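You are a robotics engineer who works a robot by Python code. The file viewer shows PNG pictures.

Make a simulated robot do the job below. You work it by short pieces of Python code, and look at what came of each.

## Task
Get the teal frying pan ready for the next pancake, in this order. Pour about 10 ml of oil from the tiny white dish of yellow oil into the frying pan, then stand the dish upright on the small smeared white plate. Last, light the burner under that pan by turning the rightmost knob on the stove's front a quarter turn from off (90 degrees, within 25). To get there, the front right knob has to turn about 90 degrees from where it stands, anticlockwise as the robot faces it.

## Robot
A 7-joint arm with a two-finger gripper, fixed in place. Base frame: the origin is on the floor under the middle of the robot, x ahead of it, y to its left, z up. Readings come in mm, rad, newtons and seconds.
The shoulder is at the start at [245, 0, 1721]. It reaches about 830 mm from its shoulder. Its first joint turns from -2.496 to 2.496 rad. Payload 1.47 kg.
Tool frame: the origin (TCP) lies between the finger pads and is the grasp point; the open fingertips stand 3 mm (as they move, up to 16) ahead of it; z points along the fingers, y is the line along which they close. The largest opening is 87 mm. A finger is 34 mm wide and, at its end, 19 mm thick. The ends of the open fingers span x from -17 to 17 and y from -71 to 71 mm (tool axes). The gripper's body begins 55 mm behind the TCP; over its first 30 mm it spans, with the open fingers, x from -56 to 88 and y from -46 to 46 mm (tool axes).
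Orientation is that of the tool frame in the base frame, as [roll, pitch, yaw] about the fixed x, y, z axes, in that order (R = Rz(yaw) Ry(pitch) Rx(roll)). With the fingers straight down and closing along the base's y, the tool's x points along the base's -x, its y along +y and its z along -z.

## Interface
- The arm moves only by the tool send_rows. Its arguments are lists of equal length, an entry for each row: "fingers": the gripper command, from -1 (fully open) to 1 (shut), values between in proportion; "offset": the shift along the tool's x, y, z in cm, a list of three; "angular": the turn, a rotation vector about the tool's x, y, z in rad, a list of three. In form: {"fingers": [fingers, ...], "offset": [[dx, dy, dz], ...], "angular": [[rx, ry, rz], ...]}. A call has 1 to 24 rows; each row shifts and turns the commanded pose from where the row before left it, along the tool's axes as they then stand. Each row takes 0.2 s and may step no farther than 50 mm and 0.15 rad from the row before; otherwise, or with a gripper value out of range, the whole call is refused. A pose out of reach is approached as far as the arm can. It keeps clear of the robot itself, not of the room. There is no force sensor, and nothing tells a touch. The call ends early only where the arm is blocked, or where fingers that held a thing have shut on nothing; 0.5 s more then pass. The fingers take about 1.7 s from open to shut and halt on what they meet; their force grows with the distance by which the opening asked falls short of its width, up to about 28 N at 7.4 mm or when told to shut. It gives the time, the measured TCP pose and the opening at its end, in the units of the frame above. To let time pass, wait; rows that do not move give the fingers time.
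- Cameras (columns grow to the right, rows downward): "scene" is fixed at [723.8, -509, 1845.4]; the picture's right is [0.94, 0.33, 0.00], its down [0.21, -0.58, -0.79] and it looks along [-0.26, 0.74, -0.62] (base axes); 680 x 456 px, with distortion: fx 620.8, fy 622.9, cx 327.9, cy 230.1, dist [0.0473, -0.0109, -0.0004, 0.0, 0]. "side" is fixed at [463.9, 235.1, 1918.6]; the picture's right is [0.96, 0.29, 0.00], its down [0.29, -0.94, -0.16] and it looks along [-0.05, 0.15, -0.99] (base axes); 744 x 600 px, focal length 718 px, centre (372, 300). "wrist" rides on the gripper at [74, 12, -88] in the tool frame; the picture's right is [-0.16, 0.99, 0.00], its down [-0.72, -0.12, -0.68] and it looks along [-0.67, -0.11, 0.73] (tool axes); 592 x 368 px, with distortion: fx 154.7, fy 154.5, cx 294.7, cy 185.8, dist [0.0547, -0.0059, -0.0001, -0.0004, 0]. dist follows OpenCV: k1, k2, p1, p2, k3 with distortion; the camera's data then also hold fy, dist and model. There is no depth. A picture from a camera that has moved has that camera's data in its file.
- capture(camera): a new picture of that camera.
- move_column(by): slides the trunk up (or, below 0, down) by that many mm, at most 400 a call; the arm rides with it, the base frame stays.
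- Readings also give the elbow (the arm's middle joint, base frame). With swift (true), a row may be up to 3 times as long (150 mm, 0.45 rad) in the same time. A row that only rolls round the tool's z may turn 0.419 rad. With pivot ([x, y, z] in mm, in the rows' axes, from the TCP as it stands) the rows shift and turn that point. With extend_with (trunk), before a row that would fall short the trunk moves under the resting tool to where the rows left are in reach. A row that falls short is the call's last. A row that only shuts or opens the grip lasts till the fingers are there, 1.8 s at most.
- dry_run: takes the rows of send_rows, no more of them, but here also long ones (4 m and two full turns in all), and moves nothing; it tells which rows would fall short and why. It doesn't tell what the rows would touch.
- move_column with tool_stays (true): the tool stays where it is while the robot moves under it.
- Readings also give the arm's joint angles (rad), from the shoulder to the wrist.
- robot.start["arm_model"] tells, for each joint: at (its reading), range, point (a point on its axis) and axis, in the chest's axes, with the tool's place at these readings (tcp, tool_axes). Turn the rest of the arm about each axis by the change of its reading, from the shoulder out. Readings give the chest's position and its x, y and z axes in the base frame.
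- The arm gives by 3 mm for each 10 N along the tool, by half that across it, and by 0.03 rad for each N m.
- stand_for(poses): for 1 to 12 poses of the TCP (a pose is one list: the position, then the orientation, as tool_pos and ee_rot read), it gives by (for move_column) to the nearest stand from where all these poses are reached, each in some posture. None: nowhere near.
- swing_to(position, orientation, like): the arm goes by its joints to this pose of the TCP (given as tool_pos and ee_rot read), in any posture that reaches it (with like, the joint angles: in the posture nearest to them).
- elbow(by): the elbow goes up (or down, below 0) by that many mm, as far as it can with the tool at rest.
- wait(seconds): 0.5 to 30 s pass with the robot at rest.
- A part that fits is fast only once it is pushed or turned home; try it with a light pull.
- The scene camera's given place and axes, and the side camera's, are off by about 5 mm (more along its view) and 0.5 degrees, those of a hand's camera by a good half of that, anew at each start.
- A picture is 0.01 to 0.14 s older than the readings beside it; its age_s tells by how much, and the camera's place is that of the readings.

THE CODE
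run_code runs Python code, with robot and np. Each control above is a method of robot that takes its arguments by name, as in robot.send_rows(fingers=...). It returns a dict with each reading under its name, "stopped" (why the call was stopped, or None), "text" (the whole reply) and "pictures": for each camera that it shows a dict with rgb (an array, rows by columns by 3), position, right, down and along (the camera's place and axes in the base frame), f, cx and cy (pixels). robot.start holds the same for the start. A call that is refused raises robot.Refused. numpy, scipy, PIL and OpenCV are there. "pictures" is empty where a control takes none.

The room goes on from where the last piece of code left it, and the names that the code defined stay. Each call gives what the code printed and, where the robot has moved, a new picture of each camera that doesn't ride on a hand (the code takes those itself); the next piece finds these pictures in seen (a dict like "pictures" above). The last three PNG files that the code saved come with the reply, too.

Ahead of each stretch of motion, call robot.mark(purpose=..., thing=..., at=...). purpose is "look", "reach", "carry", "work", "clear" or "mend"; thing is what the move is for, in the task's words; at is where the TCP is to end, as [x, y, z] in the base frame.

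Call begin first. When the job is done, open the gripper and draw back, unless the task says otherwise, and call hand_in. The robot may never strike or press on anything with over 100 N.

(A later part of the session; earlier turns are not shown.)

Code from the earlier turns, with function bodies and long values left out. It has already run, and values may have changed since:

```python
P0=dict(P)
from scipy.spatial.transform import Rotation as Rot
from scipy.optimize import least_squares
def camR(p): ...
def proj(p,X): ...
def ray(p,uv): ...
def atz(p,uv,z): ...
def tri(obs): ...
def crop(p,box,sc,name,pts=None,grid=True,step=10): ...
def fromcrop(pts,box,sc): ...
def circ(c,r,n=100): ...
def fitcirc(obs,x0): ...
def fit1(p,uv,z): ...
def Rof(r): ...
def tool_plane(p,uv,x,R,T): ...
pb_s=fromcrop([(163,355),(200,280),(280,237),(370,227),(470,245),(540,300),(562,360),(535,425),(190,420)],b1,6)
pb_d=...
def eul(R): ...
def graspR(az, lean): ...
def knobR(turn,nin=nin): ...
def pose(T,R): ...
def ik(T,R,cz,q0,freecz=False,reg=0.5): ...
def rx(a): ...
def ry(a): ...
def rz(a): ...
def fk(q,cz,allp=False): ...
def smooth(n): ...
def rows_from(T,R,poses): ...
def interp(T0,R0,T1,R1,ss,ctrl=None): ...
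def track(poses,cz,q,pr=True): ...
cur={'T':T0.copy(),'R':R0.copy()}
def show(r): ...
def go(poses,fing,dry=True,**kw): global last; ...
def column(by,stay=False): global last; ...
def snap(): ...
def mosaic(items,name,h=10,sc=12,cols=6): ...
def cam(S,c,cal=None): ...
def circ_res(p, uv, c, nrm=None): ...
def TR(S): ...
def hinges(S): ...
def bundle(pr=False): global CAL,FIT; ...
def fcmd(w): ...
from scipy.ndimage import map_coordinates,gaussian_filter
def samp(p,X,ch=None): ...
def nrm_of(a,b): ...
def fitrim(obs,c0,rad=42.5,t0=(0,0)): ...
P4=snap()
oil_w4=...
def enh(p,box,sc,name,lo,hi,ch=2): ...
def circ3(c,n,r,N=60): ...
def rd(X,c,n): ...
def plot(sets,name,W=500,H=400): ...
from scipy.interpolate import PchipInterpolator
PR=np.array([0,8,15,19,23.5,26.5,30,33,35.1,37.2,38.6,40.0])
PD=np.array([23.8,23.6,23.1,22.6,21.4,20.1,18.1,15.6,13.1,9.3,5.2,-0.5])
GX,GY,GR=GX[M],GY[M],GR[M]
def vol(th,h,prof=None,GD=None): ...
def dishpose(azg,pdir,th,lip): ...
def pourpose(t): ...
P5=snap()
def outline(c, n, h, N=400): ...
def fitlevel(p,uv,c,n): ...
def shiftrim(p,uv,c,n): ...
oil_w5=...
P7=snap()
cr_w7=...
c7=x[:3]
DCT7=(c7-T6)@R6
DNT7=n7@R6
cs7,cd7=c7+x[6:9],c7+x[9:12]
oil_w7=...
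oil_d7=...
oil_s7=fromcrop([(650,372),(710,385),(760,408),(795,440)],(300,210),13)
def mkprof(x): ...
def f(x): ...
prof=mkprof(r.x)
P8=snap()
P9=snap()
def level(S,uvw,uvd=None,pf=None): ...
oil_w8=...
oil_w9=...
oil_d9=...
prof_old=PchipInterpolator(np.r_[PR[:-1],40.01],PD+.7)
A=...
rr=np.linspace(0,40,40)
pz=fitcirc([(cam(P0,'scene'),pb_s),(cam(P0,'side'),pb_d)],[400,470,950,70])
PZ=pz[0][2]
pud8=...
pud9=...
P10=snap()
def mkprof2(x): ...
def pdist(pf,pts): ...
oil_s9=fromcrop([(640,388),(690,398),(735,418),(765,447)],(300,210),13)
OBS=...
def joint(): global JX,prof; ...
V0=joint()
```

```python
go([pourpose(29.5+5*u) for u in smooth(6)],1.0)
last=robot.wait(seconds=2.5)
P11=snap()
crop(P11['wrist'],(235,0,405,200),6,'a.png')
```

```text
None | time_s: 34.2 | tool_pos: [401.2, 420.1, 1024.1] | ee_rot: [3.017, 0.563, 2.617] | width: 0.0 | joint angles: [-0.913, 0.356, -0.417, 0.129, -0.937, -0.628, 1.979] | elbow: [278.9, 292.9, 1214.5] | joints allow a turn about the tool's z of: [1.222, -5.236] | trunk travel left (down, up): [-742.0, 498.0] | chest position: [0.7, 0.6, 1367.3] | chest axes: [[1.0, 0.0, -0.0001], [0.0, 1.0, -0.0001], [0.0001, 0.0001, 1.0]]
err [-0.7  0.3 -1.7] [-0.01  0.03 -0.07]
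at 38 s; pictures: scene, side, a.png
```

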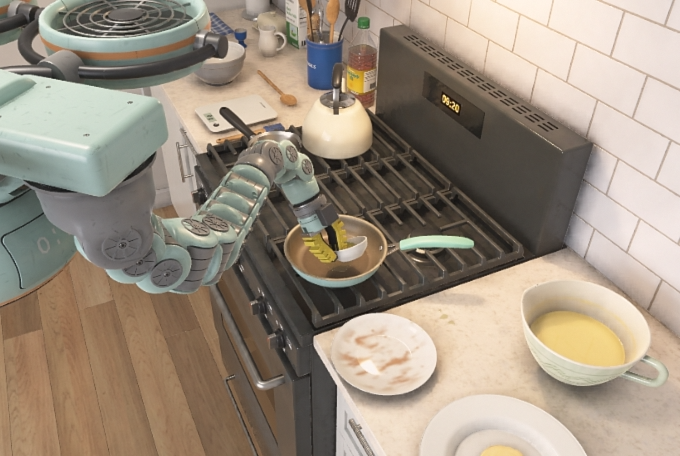

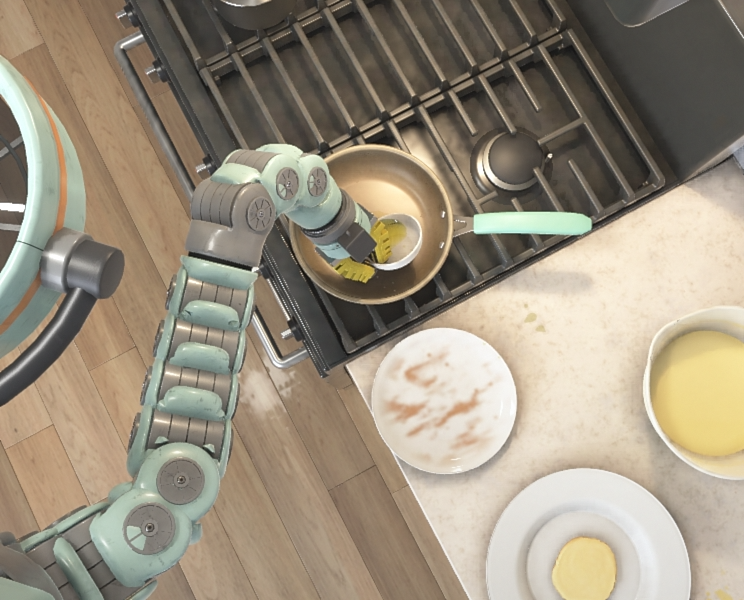

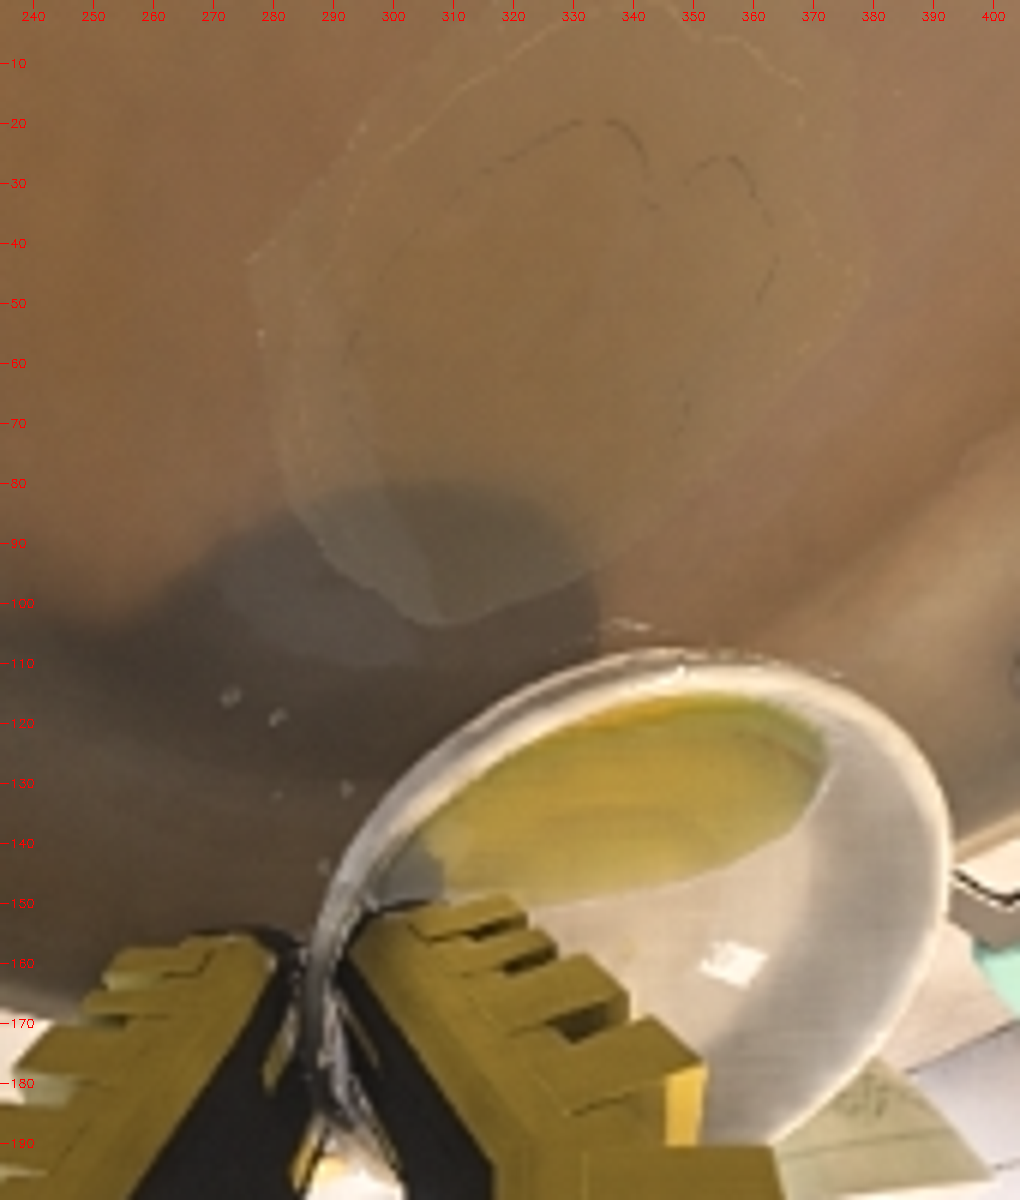

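```python
P12=snap()
crop(P12['wrist'],(235,0,405,200),6,'a.png')
crop(P12['side'],(355,200,435,280),13,'b.png')
crop(P12['scene'],(300,210,390,280),13,'c.png')
```

```text
at 38 s; pictures: a.png, b.png, c.png
```

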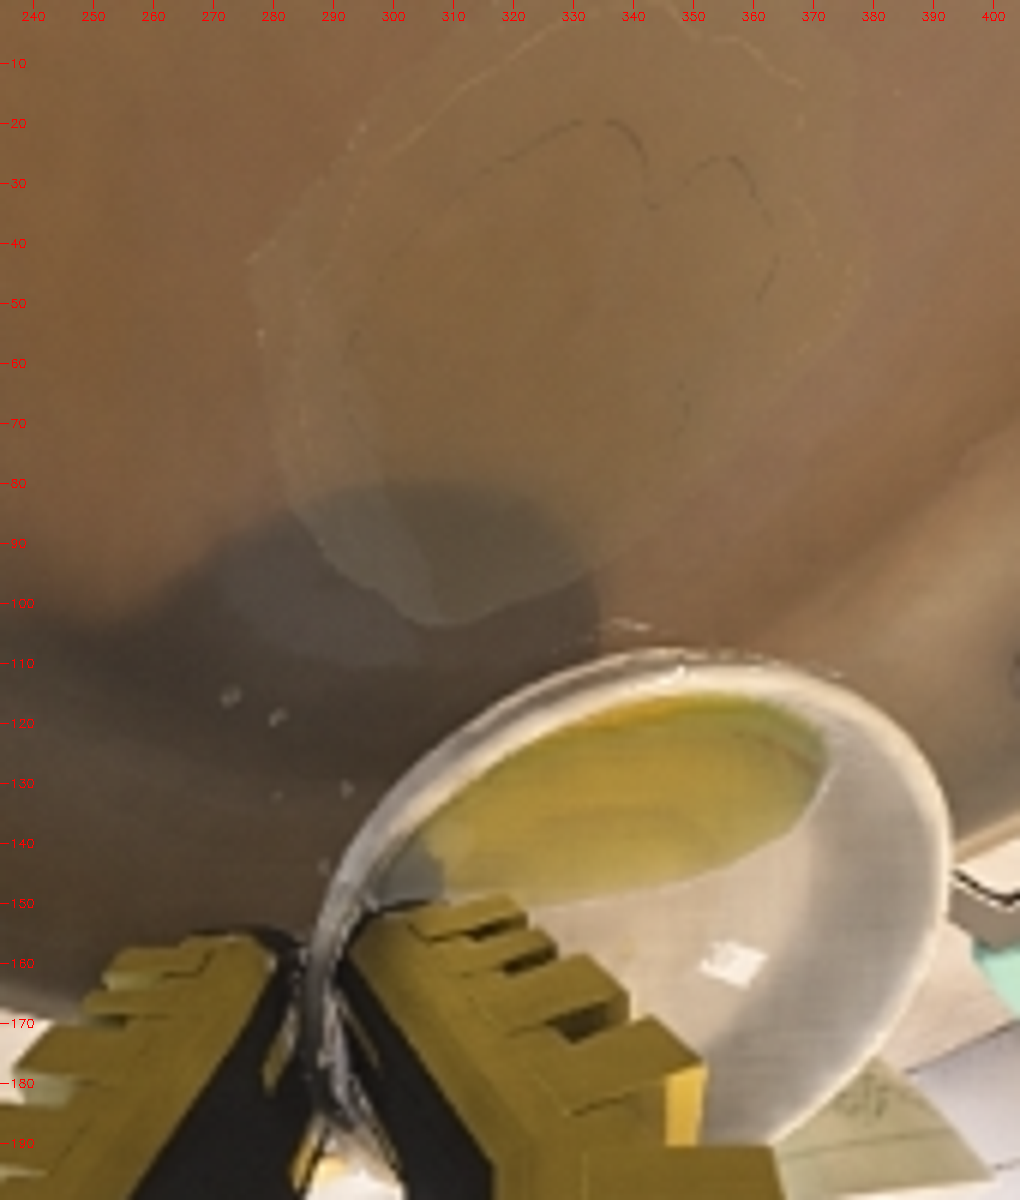

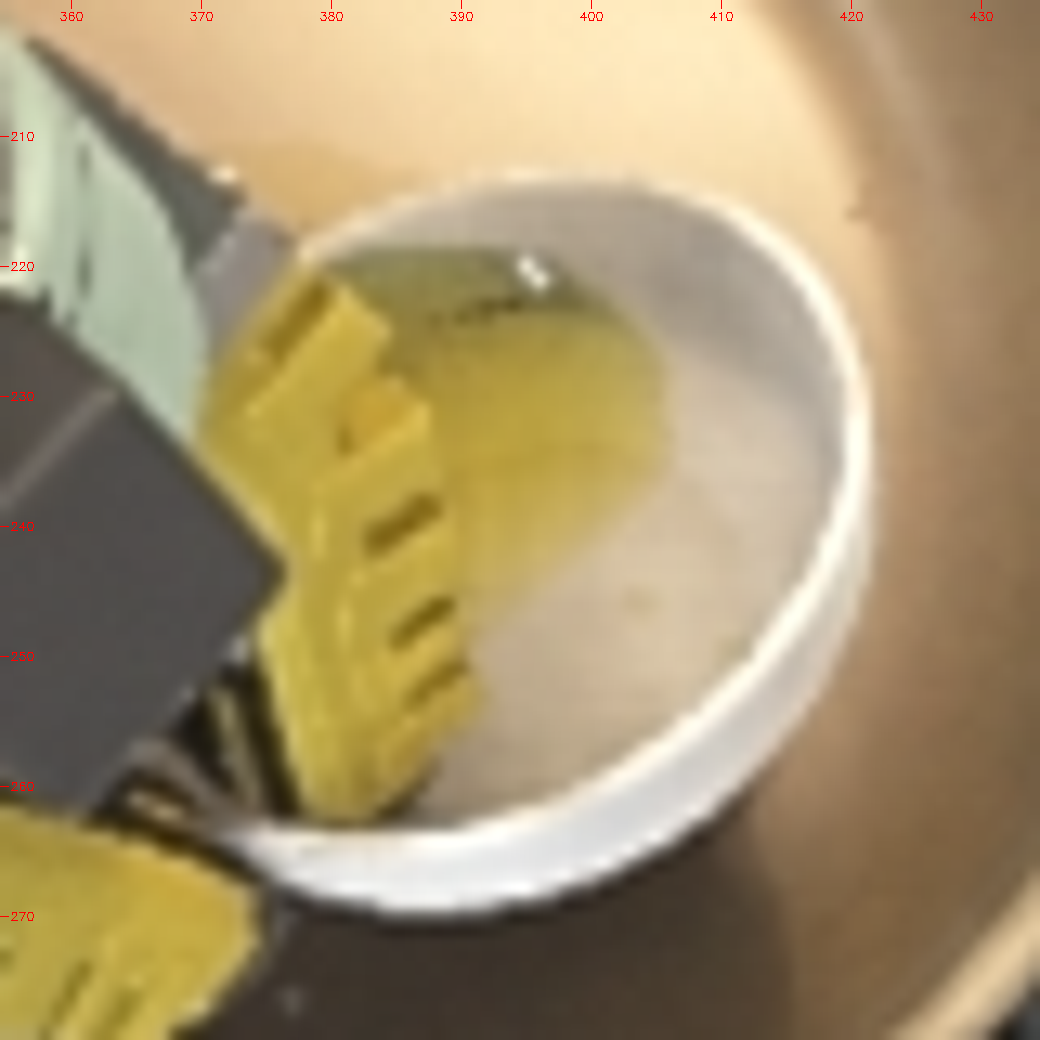

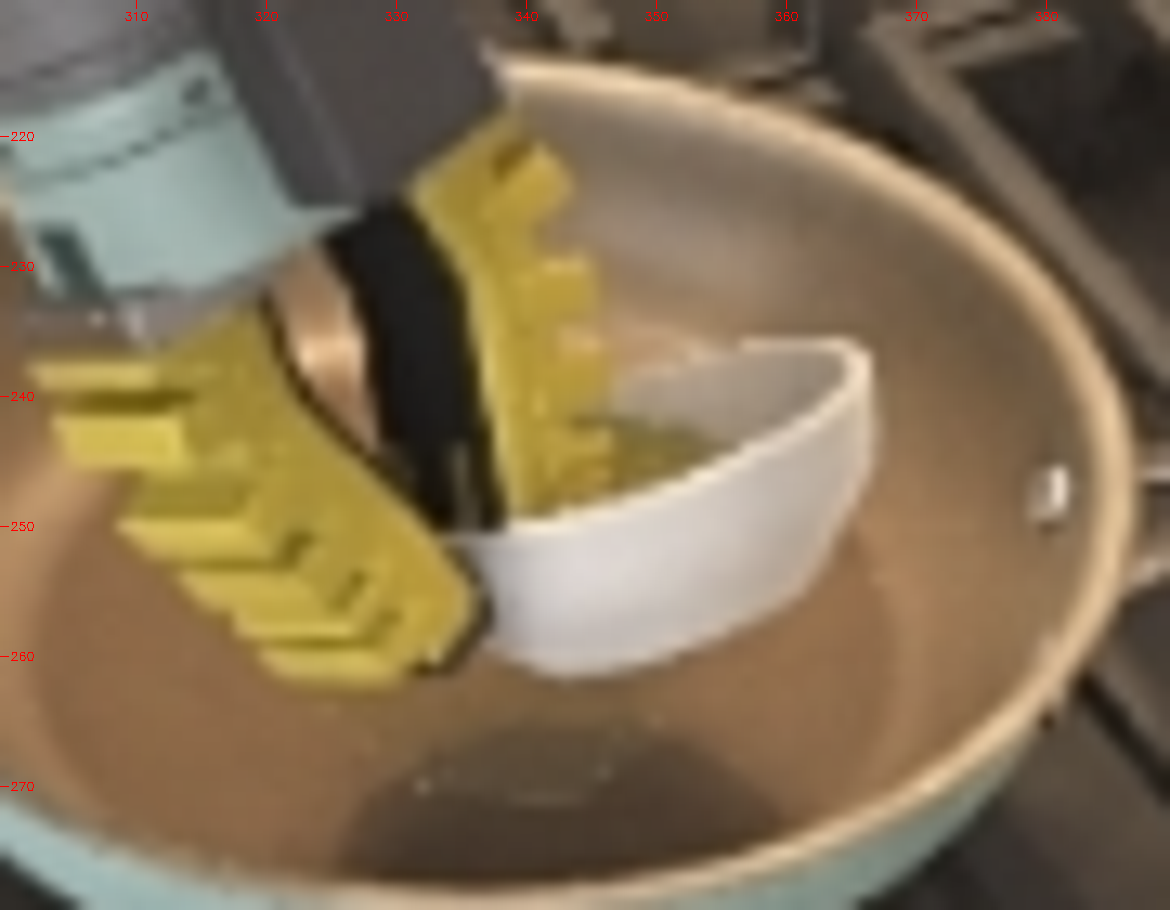

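```python
oil_w12=fromcrop([(775,703),(808,722),(828,750),(826,780),(808,810),(780,838),(735,863),(680,884),(620,897),(555,907)],(235,0),6)
oil_d12=fromcrop([(360,246),(440,245),(510,247),(570,270),(620,312),(658,360),(670,420),(662,470),(620,515),(565,565),(505,612)],(355,200),13)
oil_s12=fromcrop([(625,414),(680,422),(730,440)],(300,210),13)
OBS.append((P12,oil_w12,oil_d12,oil_s12,False))
V0=joint()
pud12=fromcrop([(362,125),(248,262),(265,380),(290,500),(350,580),(440,627),(570,583),(700,480),(800,380),(868,280),(845,130),(790,50)],(235,0),6)
print(fit1(cam(P12,'wrist'),pud12,PZ))
```

```text
[21.03  0.42  4.7   1.8   1.1   1.37 -1.04 -0.72 -0.37 13.43] 0.96 V0 21.320911795932066
tilt,h,V,poured,overlip
[[  1.64 -13.39  21.48  -0.16 -12.23]
 [  0.9  -13.25  22.    -0.68 -12.61]
 [ 22.54 -15.03  20.52   0.8    0.57]
 [ 27.91 -17.34  16.33   4.99   1.71]
 [ 27.91 -17.65  15.53   5.79   1.4 ]
 [ 33.22 -20.4   11.55   9.77   1.9 ]]
(array([394.54, 470.21,  32.93]), np.float64(2.0))
at 38 s; pictures: b.png
```

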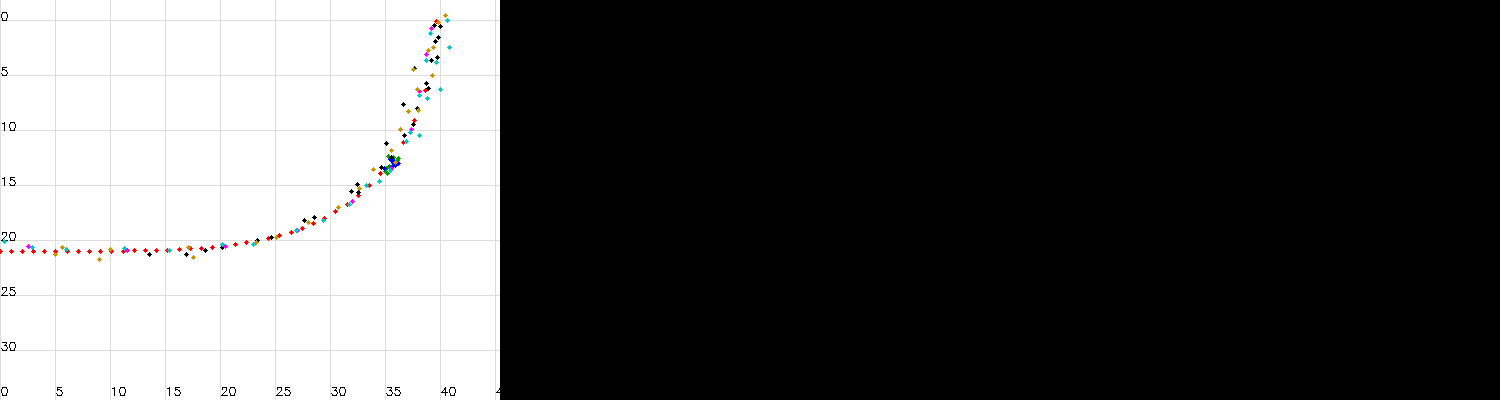

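```python
go([pourpose(34.5+0.8*u) for u in smooth(2)]+[pourpose(35.3)]*9+[pourpose(35.3-34*u) for u in smooth(12)],1.0)
P13=snap()
crop(P13['wrist'],(215,30,425,215),6,'a.png')
```

```text
None | time_s: 43.1 | tool_pos: [410.9, 416.1, 1036.9] | ee_rot: [3.016, -0.019, 2.62] | width: 0.0 | joint angles: [-0.607, 0.26, -0.524, 0.281, -0.757, -0.649, 1.58] | elbow: [320.5, 253.4, 1211.2] | joints allow a turn about the tool's z of: [1.396, -4.538] | trunk travel left (down, up): [-742.0, 498.0] | chest position: [0.8, 0.6, 1367.3] | chest axes: [[1.0, 0.0, 0.0], [0.0, 1.0, -0.0001], [0.0, 0.0001, 1.0]]
err [ 1.5  0.7 -0.7] [0.11 0.13 0.12]
at 43 s; pictures: scene, side, a.png
```

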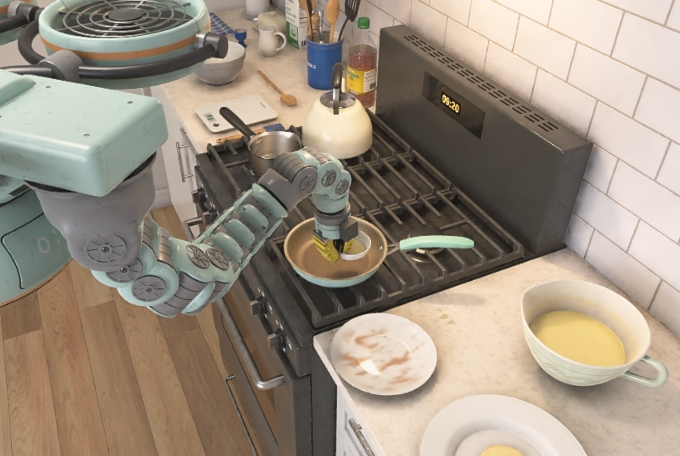

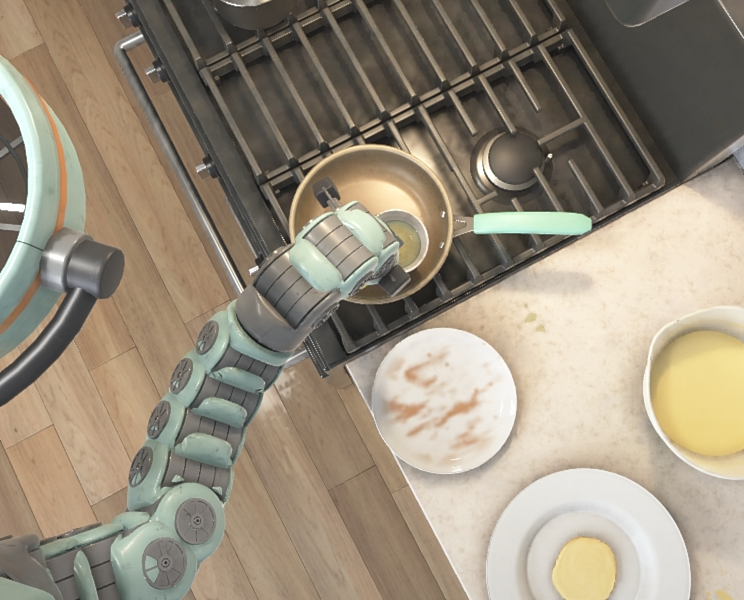

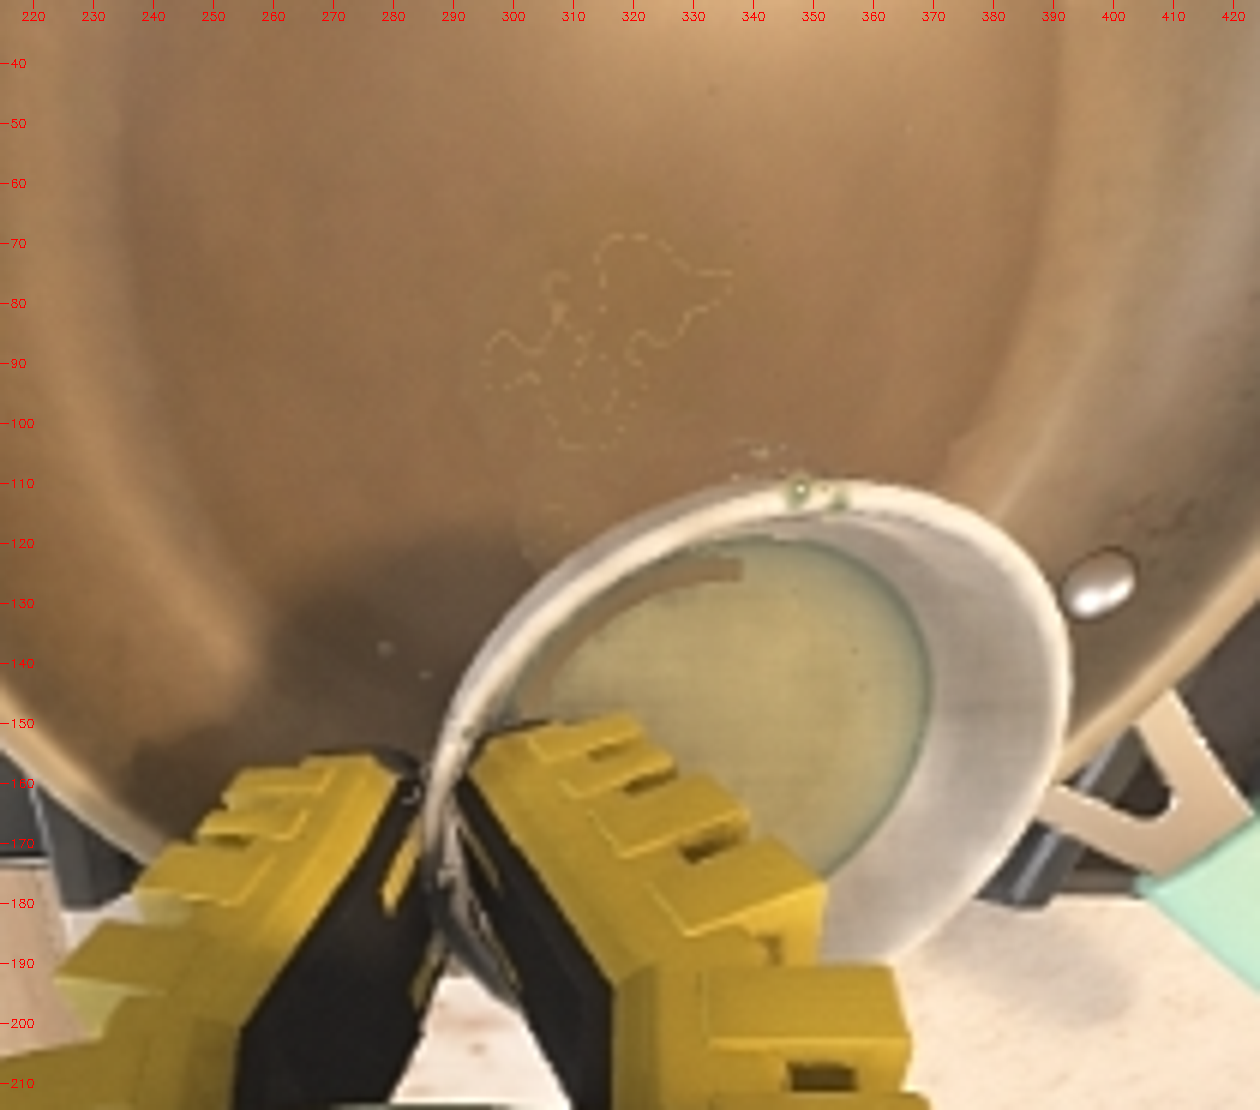

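```python
P13=snap()
crop(P13['wrist'],(275,95,400,200),10,'a.png')
crop(P5['wrist'],(275,95,400,200),10,'b.png')
crop(P13['side'],(310,170,440,290),9,'c.png')
```

```text
at 43 s; pictures: a.png, b.png, c.png
```

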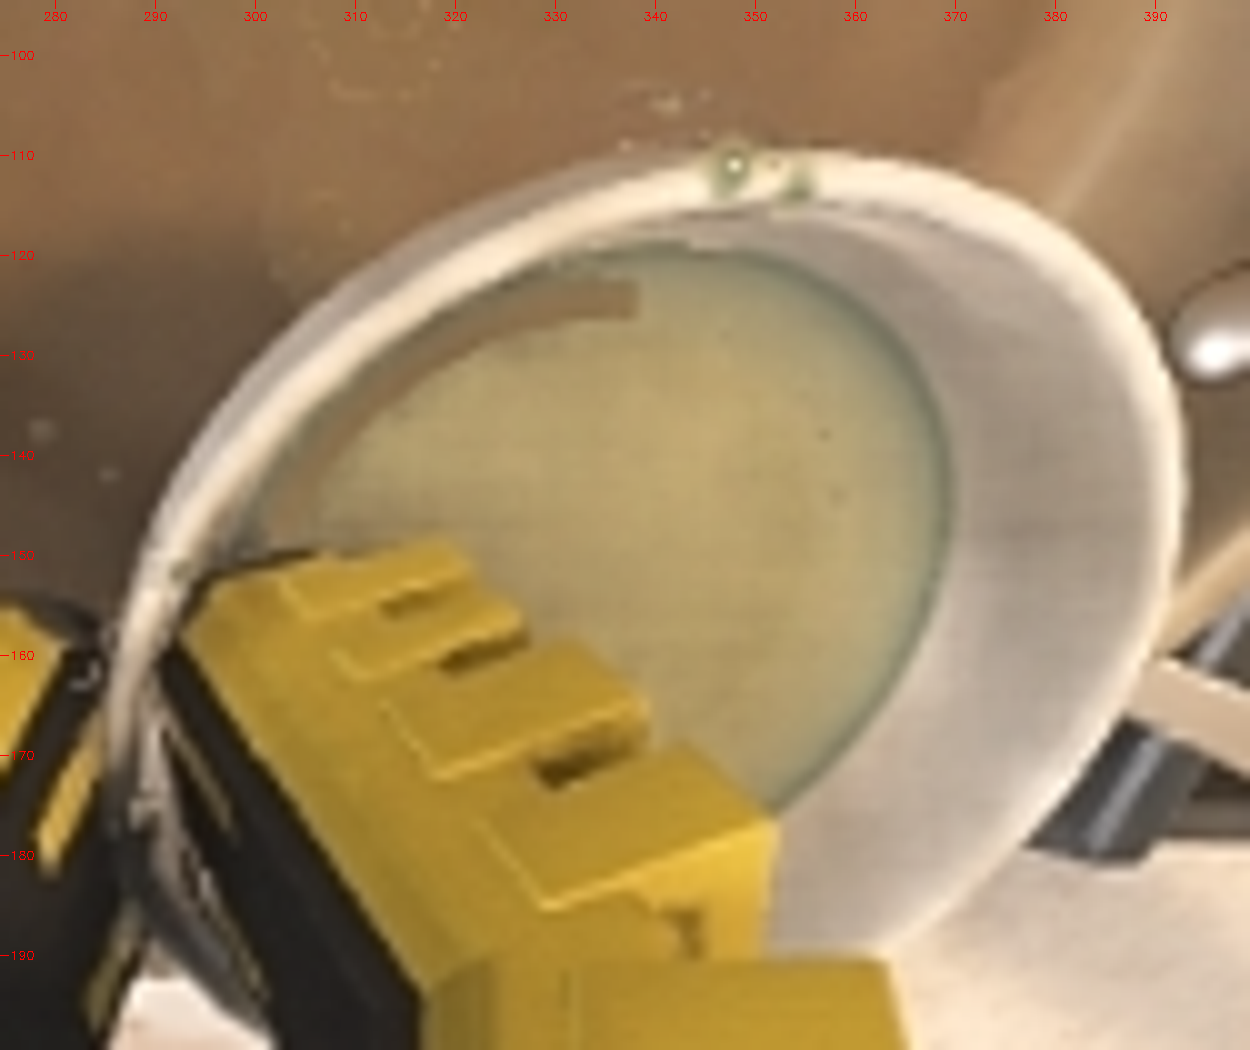

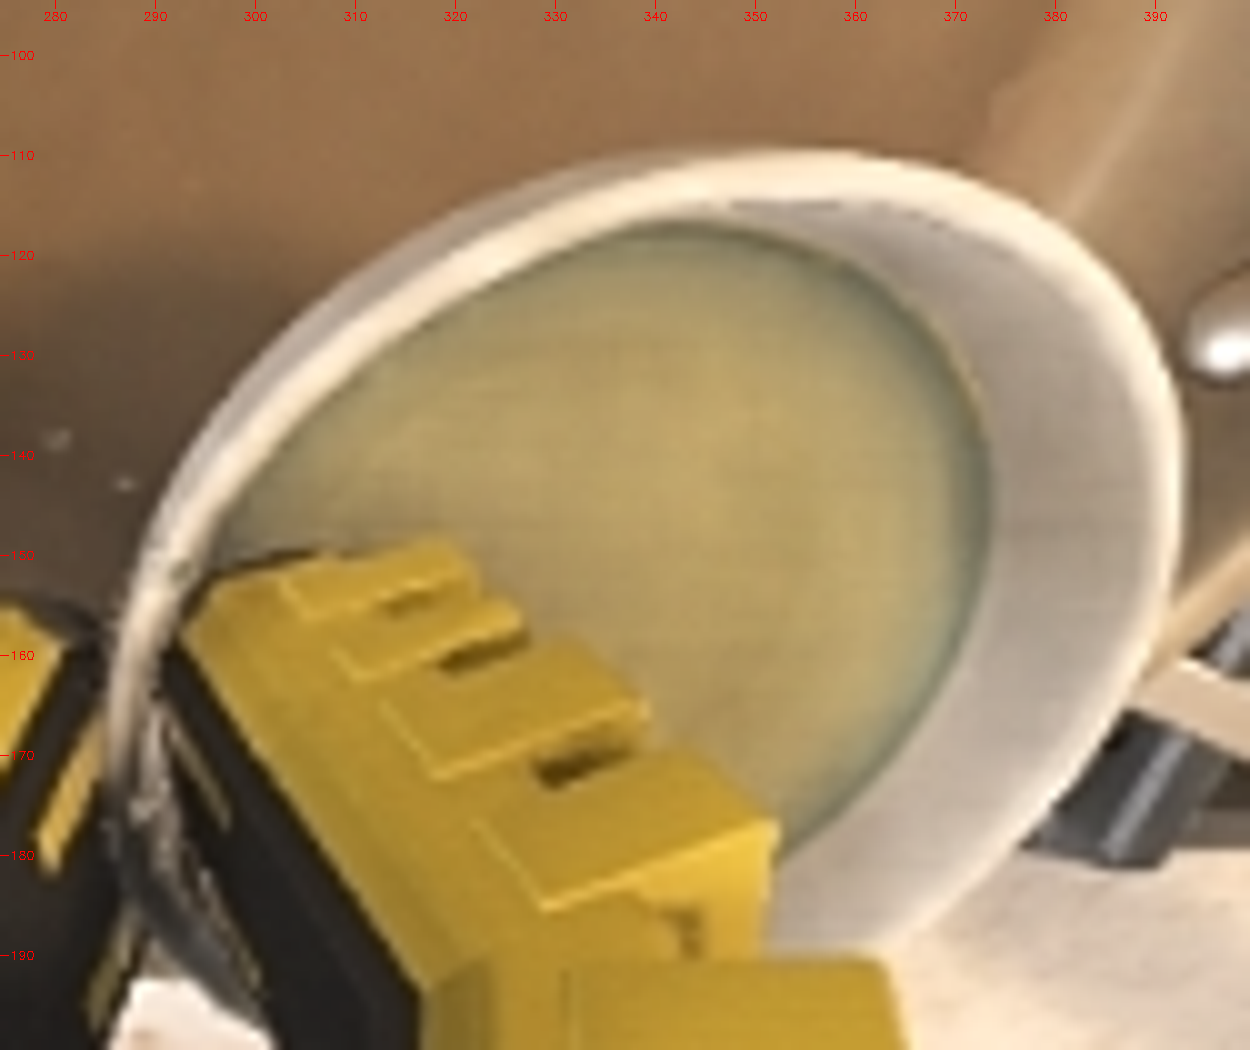

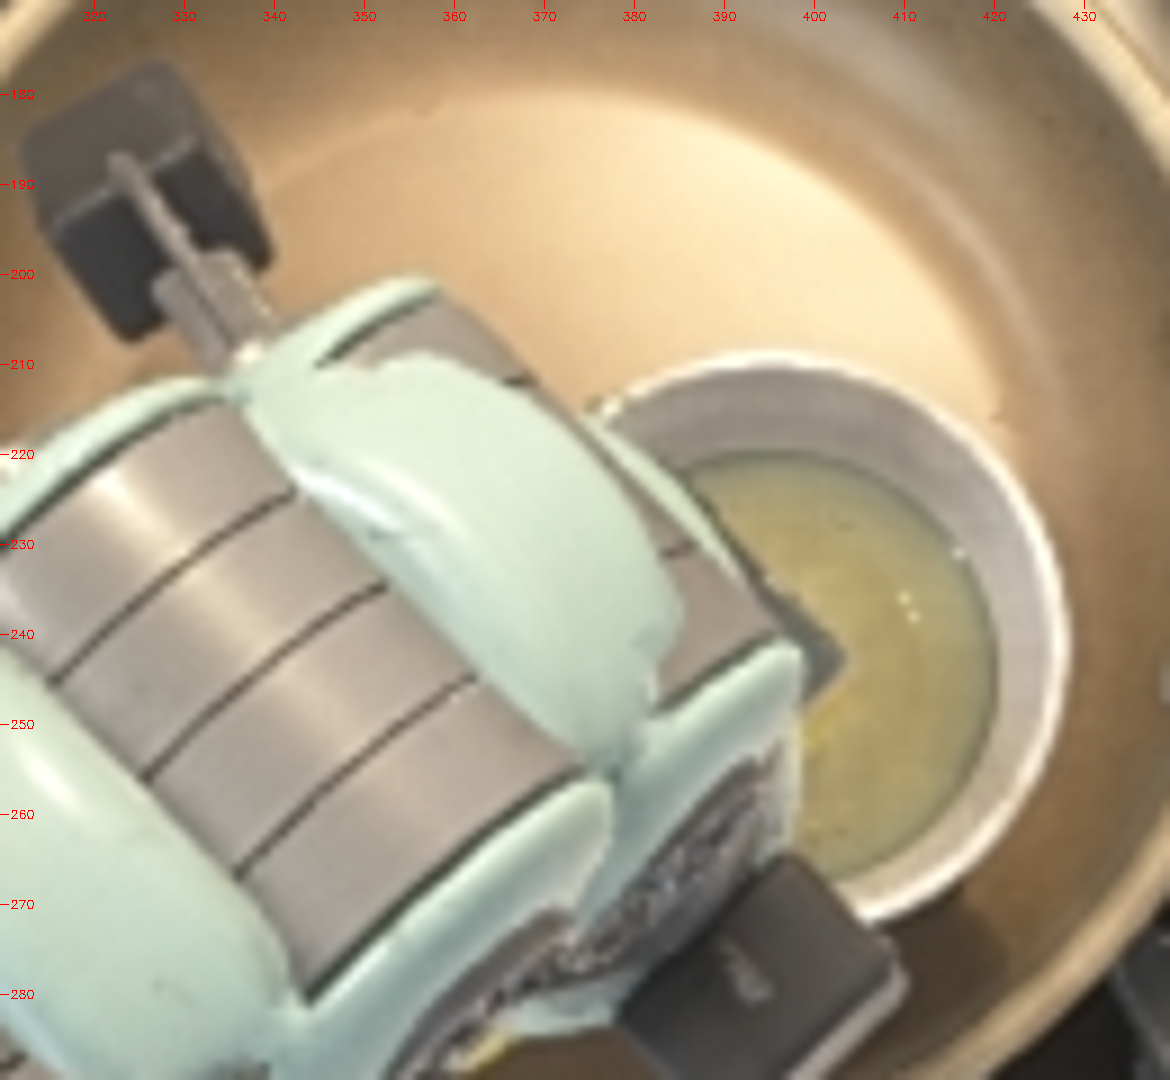

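```python
def refine(p,C,ang,wd=2.5):
    t=np.radians(ang);dirs=np.c_[np.cos(t),np.sin(t),0*t];a=proj(p,C[:3]+C[3]*dirs);tg=proj(p,C[:3]+C[3]*dirs+.1*np.cross([0,0,1],dirs))-a
    nn=np.c_[tg[:,1],-tg[:,0]];nn/=np.linalg.norm(nn,axis=1,keepdims=True);nn*=np.sign(((a-proj(p,C[:3]))*nn).sum(1))[:,None]
    g=gaussian_filter(p['rgb'].astype(float)@[.5,0,.5],.5);ss=np.arange(-wd,wd,.05);out=[]
    for ai,ni in zip(a,nn):
        q=ai+ss[:,None]*ni;v=map_coordinates(g,[q[:,1],q[:,0]],order=3);out.append(q[np.argmax(np.gradient(v))])
    return np.array(out)
ct=DCT7+JX[6:9]
res={}
for nm,S,d,rad in [('before',P5,13.4,35.2),('after',P13,16.2,32.3)]:
    T,R=TR(S);c=T+R@ct;W=cam(S,'wrist');uv=refine(W,np.r_[c-[0,0,d],rad],np.arange(5,135,4.))
    r=least_squares(lambda x:circ_res(W,uv,np.r_[c-[0,0,x[0]],x[1]]),[d,rad]);print(nm,r.x.round(2),r.fun.std().round(2));res[nm]=(r.x,uv)
(d0,r0),(d1,r1)=res['before'][0],res['after'][0]
print('frustum ml',np.pi*(d1-d0)*(r0*r0+r0*r1+r1*r1)/3000)
oil_d13=fromcrop([(695,462),(770,449),(850,462),(920,505),(975,580),(1000,670),(985,765),(935,835),(850,882)],(310,170),9)
OBS[0]=(P5,res['before'][1][::3],None,None,True)
OBS.append((P13,res['after'][1][::3],oil_d13,None,False))
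V0=joint()
print(fit1(cam(P13,'side'),oil_d13,TR(P13)[0][2]-18.5))
```

```text
before [12.63 35.29] 0.15
after [15.28 33.29] 0.24
frustum ml 9.797870662064023
[20.98  5.03  3.72  1.95  1.41  1.74 -1.13 -0.76 -0.44 13.34] 0.9 V0 21.212431601365676
tilt,h,V,poured,overlip
[[  1.72 -13.23  21.66  -0.44 -12.01]
 [  1.36 -13.21  21.71  -0.5  -12.25]
 [ 22.86 -15.06  20.33   0.88   0.75]
 [ 28.23 -17.4   16.15   5.07   1.86]
 [ 28.23 -17.7   15.35   5.86   1.55]
 [ 33.54 -20.47  11.4    9.82   2.02]
 [  1.51 -15.53  13.23   7.98 -14.46]]
(array([429.87, 447.94,  33.09]), np.float64(0.31))
at 43 s; pictures: b.png
```

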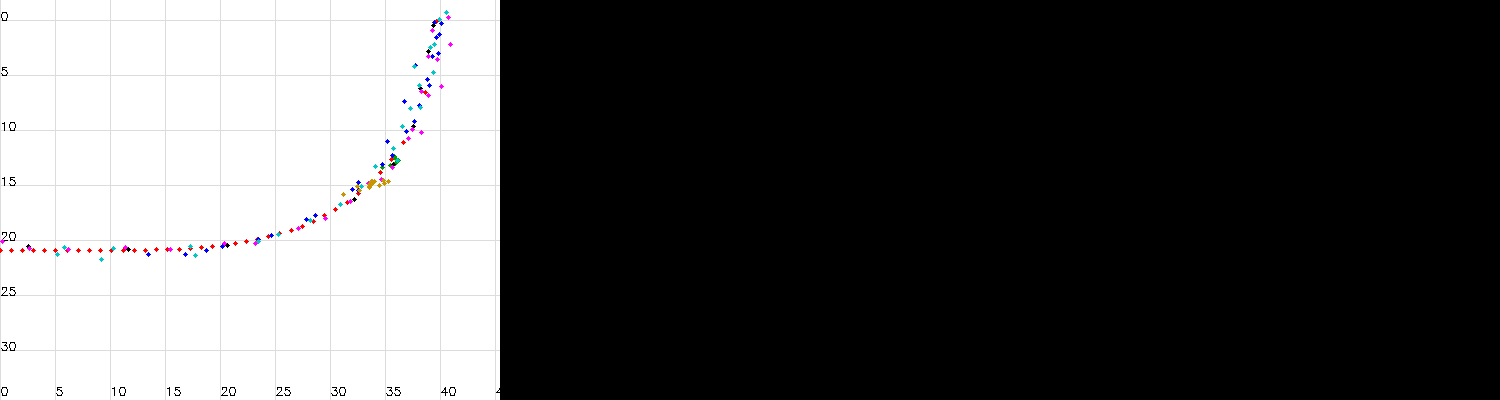

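```python
DNT=np.array([0.02,0.125,-0.992]);DNT/=np.linalg.norm(DNT);DCT=np.array([-1.0,38.2,7.3])
def levelpose(azg,c):
    R=graspR(azg,7.3);n=R@DNT;ax=np.cross(n,[0,0,1.]);R=Rot.from_rotvec(ax/np.linalg.norm(ax)*np.arcsin(np.linalg.norm(ax))).as_matrix()@R
    return np.array(c)-R@DCT,R
Tp,Rp=levelpose(240,[553.5,279.8,949.7]);print(Tp)
path=interp(cur['T'],cur['R'],Tp,Rp,smooth(20),ctrl=[[425,393,1078],[Tp[0],Tp[1],1095],[Tp[0],Tp[1],1020],[Tp[0],Tp[1],965]])
for t,R in path:
    c=t+R@DCT;print(c.round(),'from pan',np.hypot(*(c[:2]-FIT['pan'][:2])).round(),'bottom',(c[2]-30).round())
robot.mark(purpose='carry',thing='tiny white dish onto the small smeared white plate',at=[float(v) for v in Tp])
go(path,1.0)
P14=snap();W=cam(P14,'wrist');T,R=TR(P14);print(T,T+R@DCT)
crop(W,(150,20,470,240),4,'a.png',[proj(W,circ(FIT['plate'][:3],FIT['plate'][3],60)),proj(W,[FIT['dot%d'%i] for i in (1,2,3,4)]),proj(W,circ3(T+R@DCT,R@DNT,40.9,30))],step=20)
crop(P14['scene'],(320,290,450,405),9,'b.png')
```

```text
[533.26972417 246.66265988 952.18648935]
[ 430.  448. 1037.] from pan 48.0 bottom 1007.0
[ 433.  444. 1041.] from pan 52.0 bottom 1011.0
[ 437.  438. 1046.] from pan 59.0 bottom 1016.0
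[ 446.  426. 1053.] from pan 73.0 bottom 1023.0
[ 458.  410. 1059.] from pan 93.0 bottom 1029.0
[ 473.  389. 1063.] from pan 118.0 bottom 1033.0
[ 489.  367. 1063.] from pan 146.0 bottom 1033.0
[ 506.  344. 1060.] from pan 173.0 bottom 1030.0
[ 521.  324. 1052.] from pan 198.0 bottom 1022.0
[ 533.  308. 1040.] from pan 218.0 bottom 1010.0
[ 542.  296. 1025.] from pan 233.0 bottom 995.0
[ 547.  288. 1009.] from pan 243.0 bottom 979.0
[551. 283. 994.] from pan 249.0 bottom 964.0
[553. 281. 980.] from pan 252.0 bottom 950.0
[553. 280. 969.] from pan 253.0 bottom 939.0
[553. 280. 961.] from pan 253.0 bottom 931.0
[553. 280. 955.] from pan 253.0 bottom 925.0
[553. 280. 952.] from pan 253.0 bottom 922.0
[554. 280. 950.] from pan 253.0 bottom 920.0
[554. 280. 950.] from pan 253.0 bottom 920.0
DRY: would fall short: row 7 (row 7: joint 3, 6 at its end (1 is at the shoulder); short by 10.0 mm and 0.0 rad; another posture of the arm reaches the last pose; with extend_with the robot looks for a place from which the rows are in reach)
Traceback (most recent call last):
  File "code42", line 11, in <module>
    go(path,1.0)
    ~~^^^^^^^^^^
  File "code11", line 13, in go
    if not t.startswith('every row'): print('DRY:',t); raise RuntimeError('not in reach')
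                                                       ^^^^^^^^^^^^^^^^^^^^^^^^^^^^^^^^^^
RuntimeError: not in reach
at 43 s; pictures: scene, side
```

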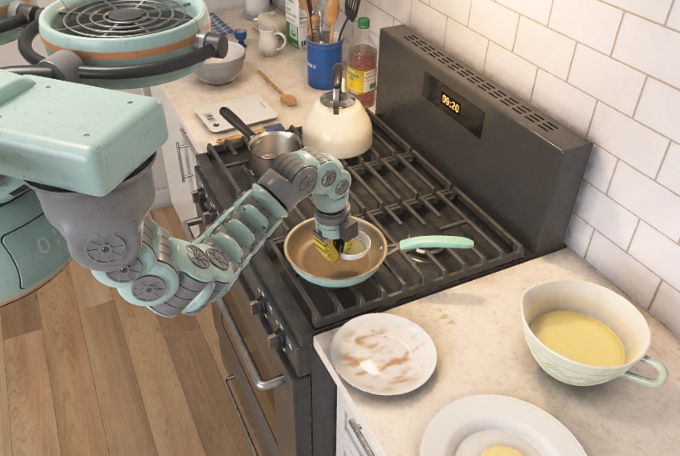

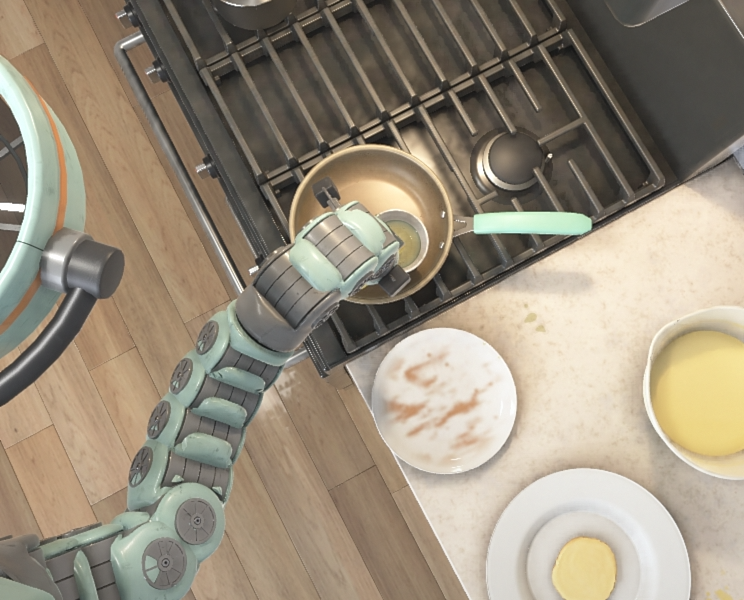

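```python
qn=np.array(last['joint angles'])
def mkpath(T,R,z1,z2,x1=(440,395)):
    return interp(T,R,Tp,Rp,smooth(20),ctrl=[[x1[0],x1[1],z1],[Tp[0],Tp[1]+10,z2],[Tp[0],Tp[1],1010],[Tp[0],Tp[1],965]])
for z1,z2,x1 in [(1060,1065,(440,395)),(1060,1060,(470,410)),(1055,1050,(470,410))]:
    path=mkpath(cur['T'],cur['R'],z1,z2,x1);off,ang=rows_from(cur['T'],cur['R'],path)
    print(robot.dry_run(fingers=[1.]*20,offset=off,angular=ang)['text'])
    print([(int(np.hypot(*((t+R@DCT)[:2]-FIT['pan'][:2]))),int((t+R@DCT)[2]-30)) for t,R in path[:13]])
path=mkpath(cur['T']+[0,0,35],cur['R'],1068,1055,(450,395))
track(path[::2],1402,qn)
print([(int(np.hypot(*((t+R@DCT)[:2]-FIT['pan'][:2]))),int((t+R@DCT)[2]-30)) for t,R in path[:13]])
```

```text
every row is in reach
[(48, 1005), (52, 1008), (61, 1011), (76, 1014), (95, 1017), (120, 1018), (146, 1016), (173, 1012), (197, 1004), (217, 994), (232, 982), (242, 969), (248, 957)]
every row is in reach
[(49, 1005), (55, 1008), (66, 1011), (81, 1014), (101, 1016), (125, 1016), (151, 1015), (176, 1010), (199, 1002), (218, 992), (233, 981), (242, 968), (248, 956)]
every row is in reach
[(49, 1005), (55, 1007), (66, 1009), (81, 1011), (101, 1012), (125, 1012), (151, 1010), (176, 1005), (199, 998), (218, 989), (233, 978), (242, 966), (248, 955)]
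[ 411.  415. 1072.] 0.0 [-0.6   0.26 -0.52  0.28 -0.76 -0.65  1.58] elbow [ 322.  253. 1248.] low 1231.0
[ 423.  405. 1071.] 0.0 [-0.58  0.25 -0.53  0.29 -0.79 -0.65  1.52] elbow [ 326.  249. 1246.] low 1228.0
[ 447.  379. 1066.] 0.0 [-0.53  0.22 -0.54  0.32 -0.88 -0.66  1.36] elbow [ 331.  238. 1240.] low 1222.0
[ 478.  337. 1056.] 0.0 [-0.47  0.19 -0.55  0.37 -0.96 -0.66  1.14] elbow [ 339.  223. 1231.] low 1213.0
[ 506.  295. 1038.] 0.0 [-0.4   0.16 -0.54  0.39 -0.98 -0.65  0.96] elbow [ 351.  206. 1217.] low 1203.0
[ 524.  265. 1014.] 0.0 [-0.32  0.14 -0.51  0.4  -0.93 -0.64  0.86] elbow [ 362.  190. 1201.] low 1192.0
[531. 251. 989.] 0.0 [-0.26  0.12 -0.49  0.39 -0.86 -0.62  0.84] elbow [ 368.  178. 1185.] low 1179.0
[533. 247. 969.] 0.0 [-0.23  0.11 -0.46  0.37 -0.81 -0.59  0.85] elbow [ 370.  171. 1173.] low 1171.0
[533. 247. 957.] 0.0 [-0.21  0.11 -0.45  0.36 -0.77 -0.58  0.86] elbow [ 371.  167. 1167.] low 1166.0
[533. 247. 953.] 0.0 [-0.21  0.11 -0.45  0.36 -0.76 -0.57  0.87] elbow [ 371.  166. 1164.] low 1164.0
[(48, 1039), (54, 1039), (63, 1038), (78, 1036), (98, 1033), (123, 1029), (149, 1023), (175, 1015), (199, 1005), (218, 993), (232, 981), (242, 968), (248, 956)]
at 43 s; pictures: scene, side
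```

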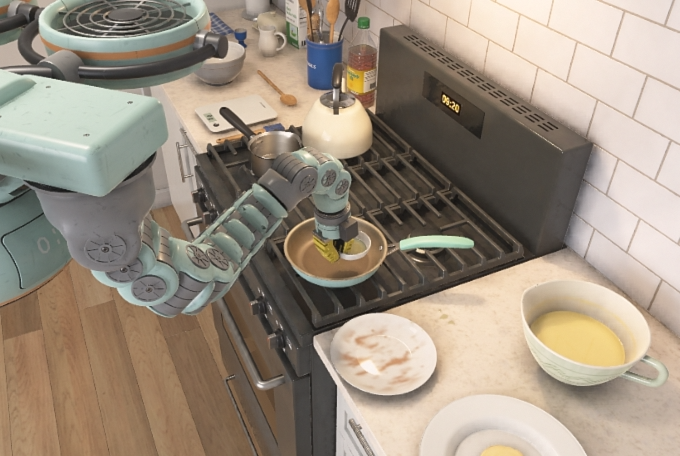

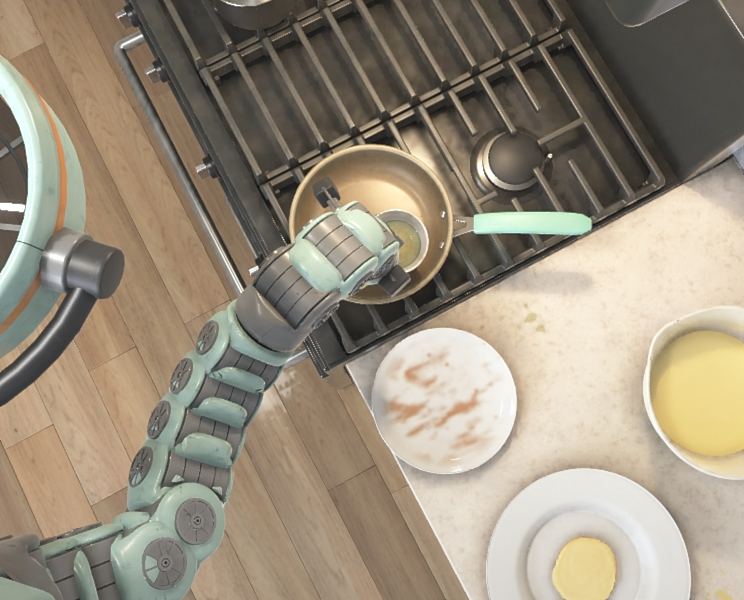

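```python
robot.mark(purpose='carry',thing='tiny white dish onto the small smeared white plate',at=[float(v) for v in Tp])
go(mkpath(cur['T'],cur['R'],1060,1060,(458,403)),1.0)
P14=snap();W=cam(P14,'wrist');T,R=TR(P14);print(T,T+R@DCT)
crop(W,(150,20,470,240),4,'a.png',[proj(W,circ(FIT['plate'][:3],FIT['plate'][3],60)),proj(W,[FIT['dot%d'%i] for i in (1,2,3,4)]),proj(W,circ3(T+R@DCT,R@DNT,40.9,30))],step=20)
crop(P14['scene'],(320,290,450,405),9,'b.png')
crop(W,(275,95,400,200),10,'c.png',[cr_w7])
```

```text
None | time_s: 47.7 | tool_pos: [531.5, 246.6, 950.5] | ee_rot: [3.014, -0.018, 2.619] | width: 0.0 | joint angles: [-0.265, 0.117, -0.478, 0.393, -0.853, -0.614, 0.819] | elbow: [366.8, 176.0, 1145.3] | joints allow a turn about the tool's z of: [2.094, -4.014] | trunk travel left (down, up): [-742.0, 498.0] | chest position: [0.8, 0.7, 1367.3] | chest axes: [[1.0, 0.0, -0.0001], [0.0, 1.0, 0.0], [0.0001, 0.0, 1.0]]
err [-1.8 -0.1 -1.7] [ 0.05 -0.16  0.06]
[531.88754893 247.88605742 951.28767076] [552.06349537 281.05101992 948.72906815]
at 48 s; pictures: scene, side, a.png, b.png, c.png
```

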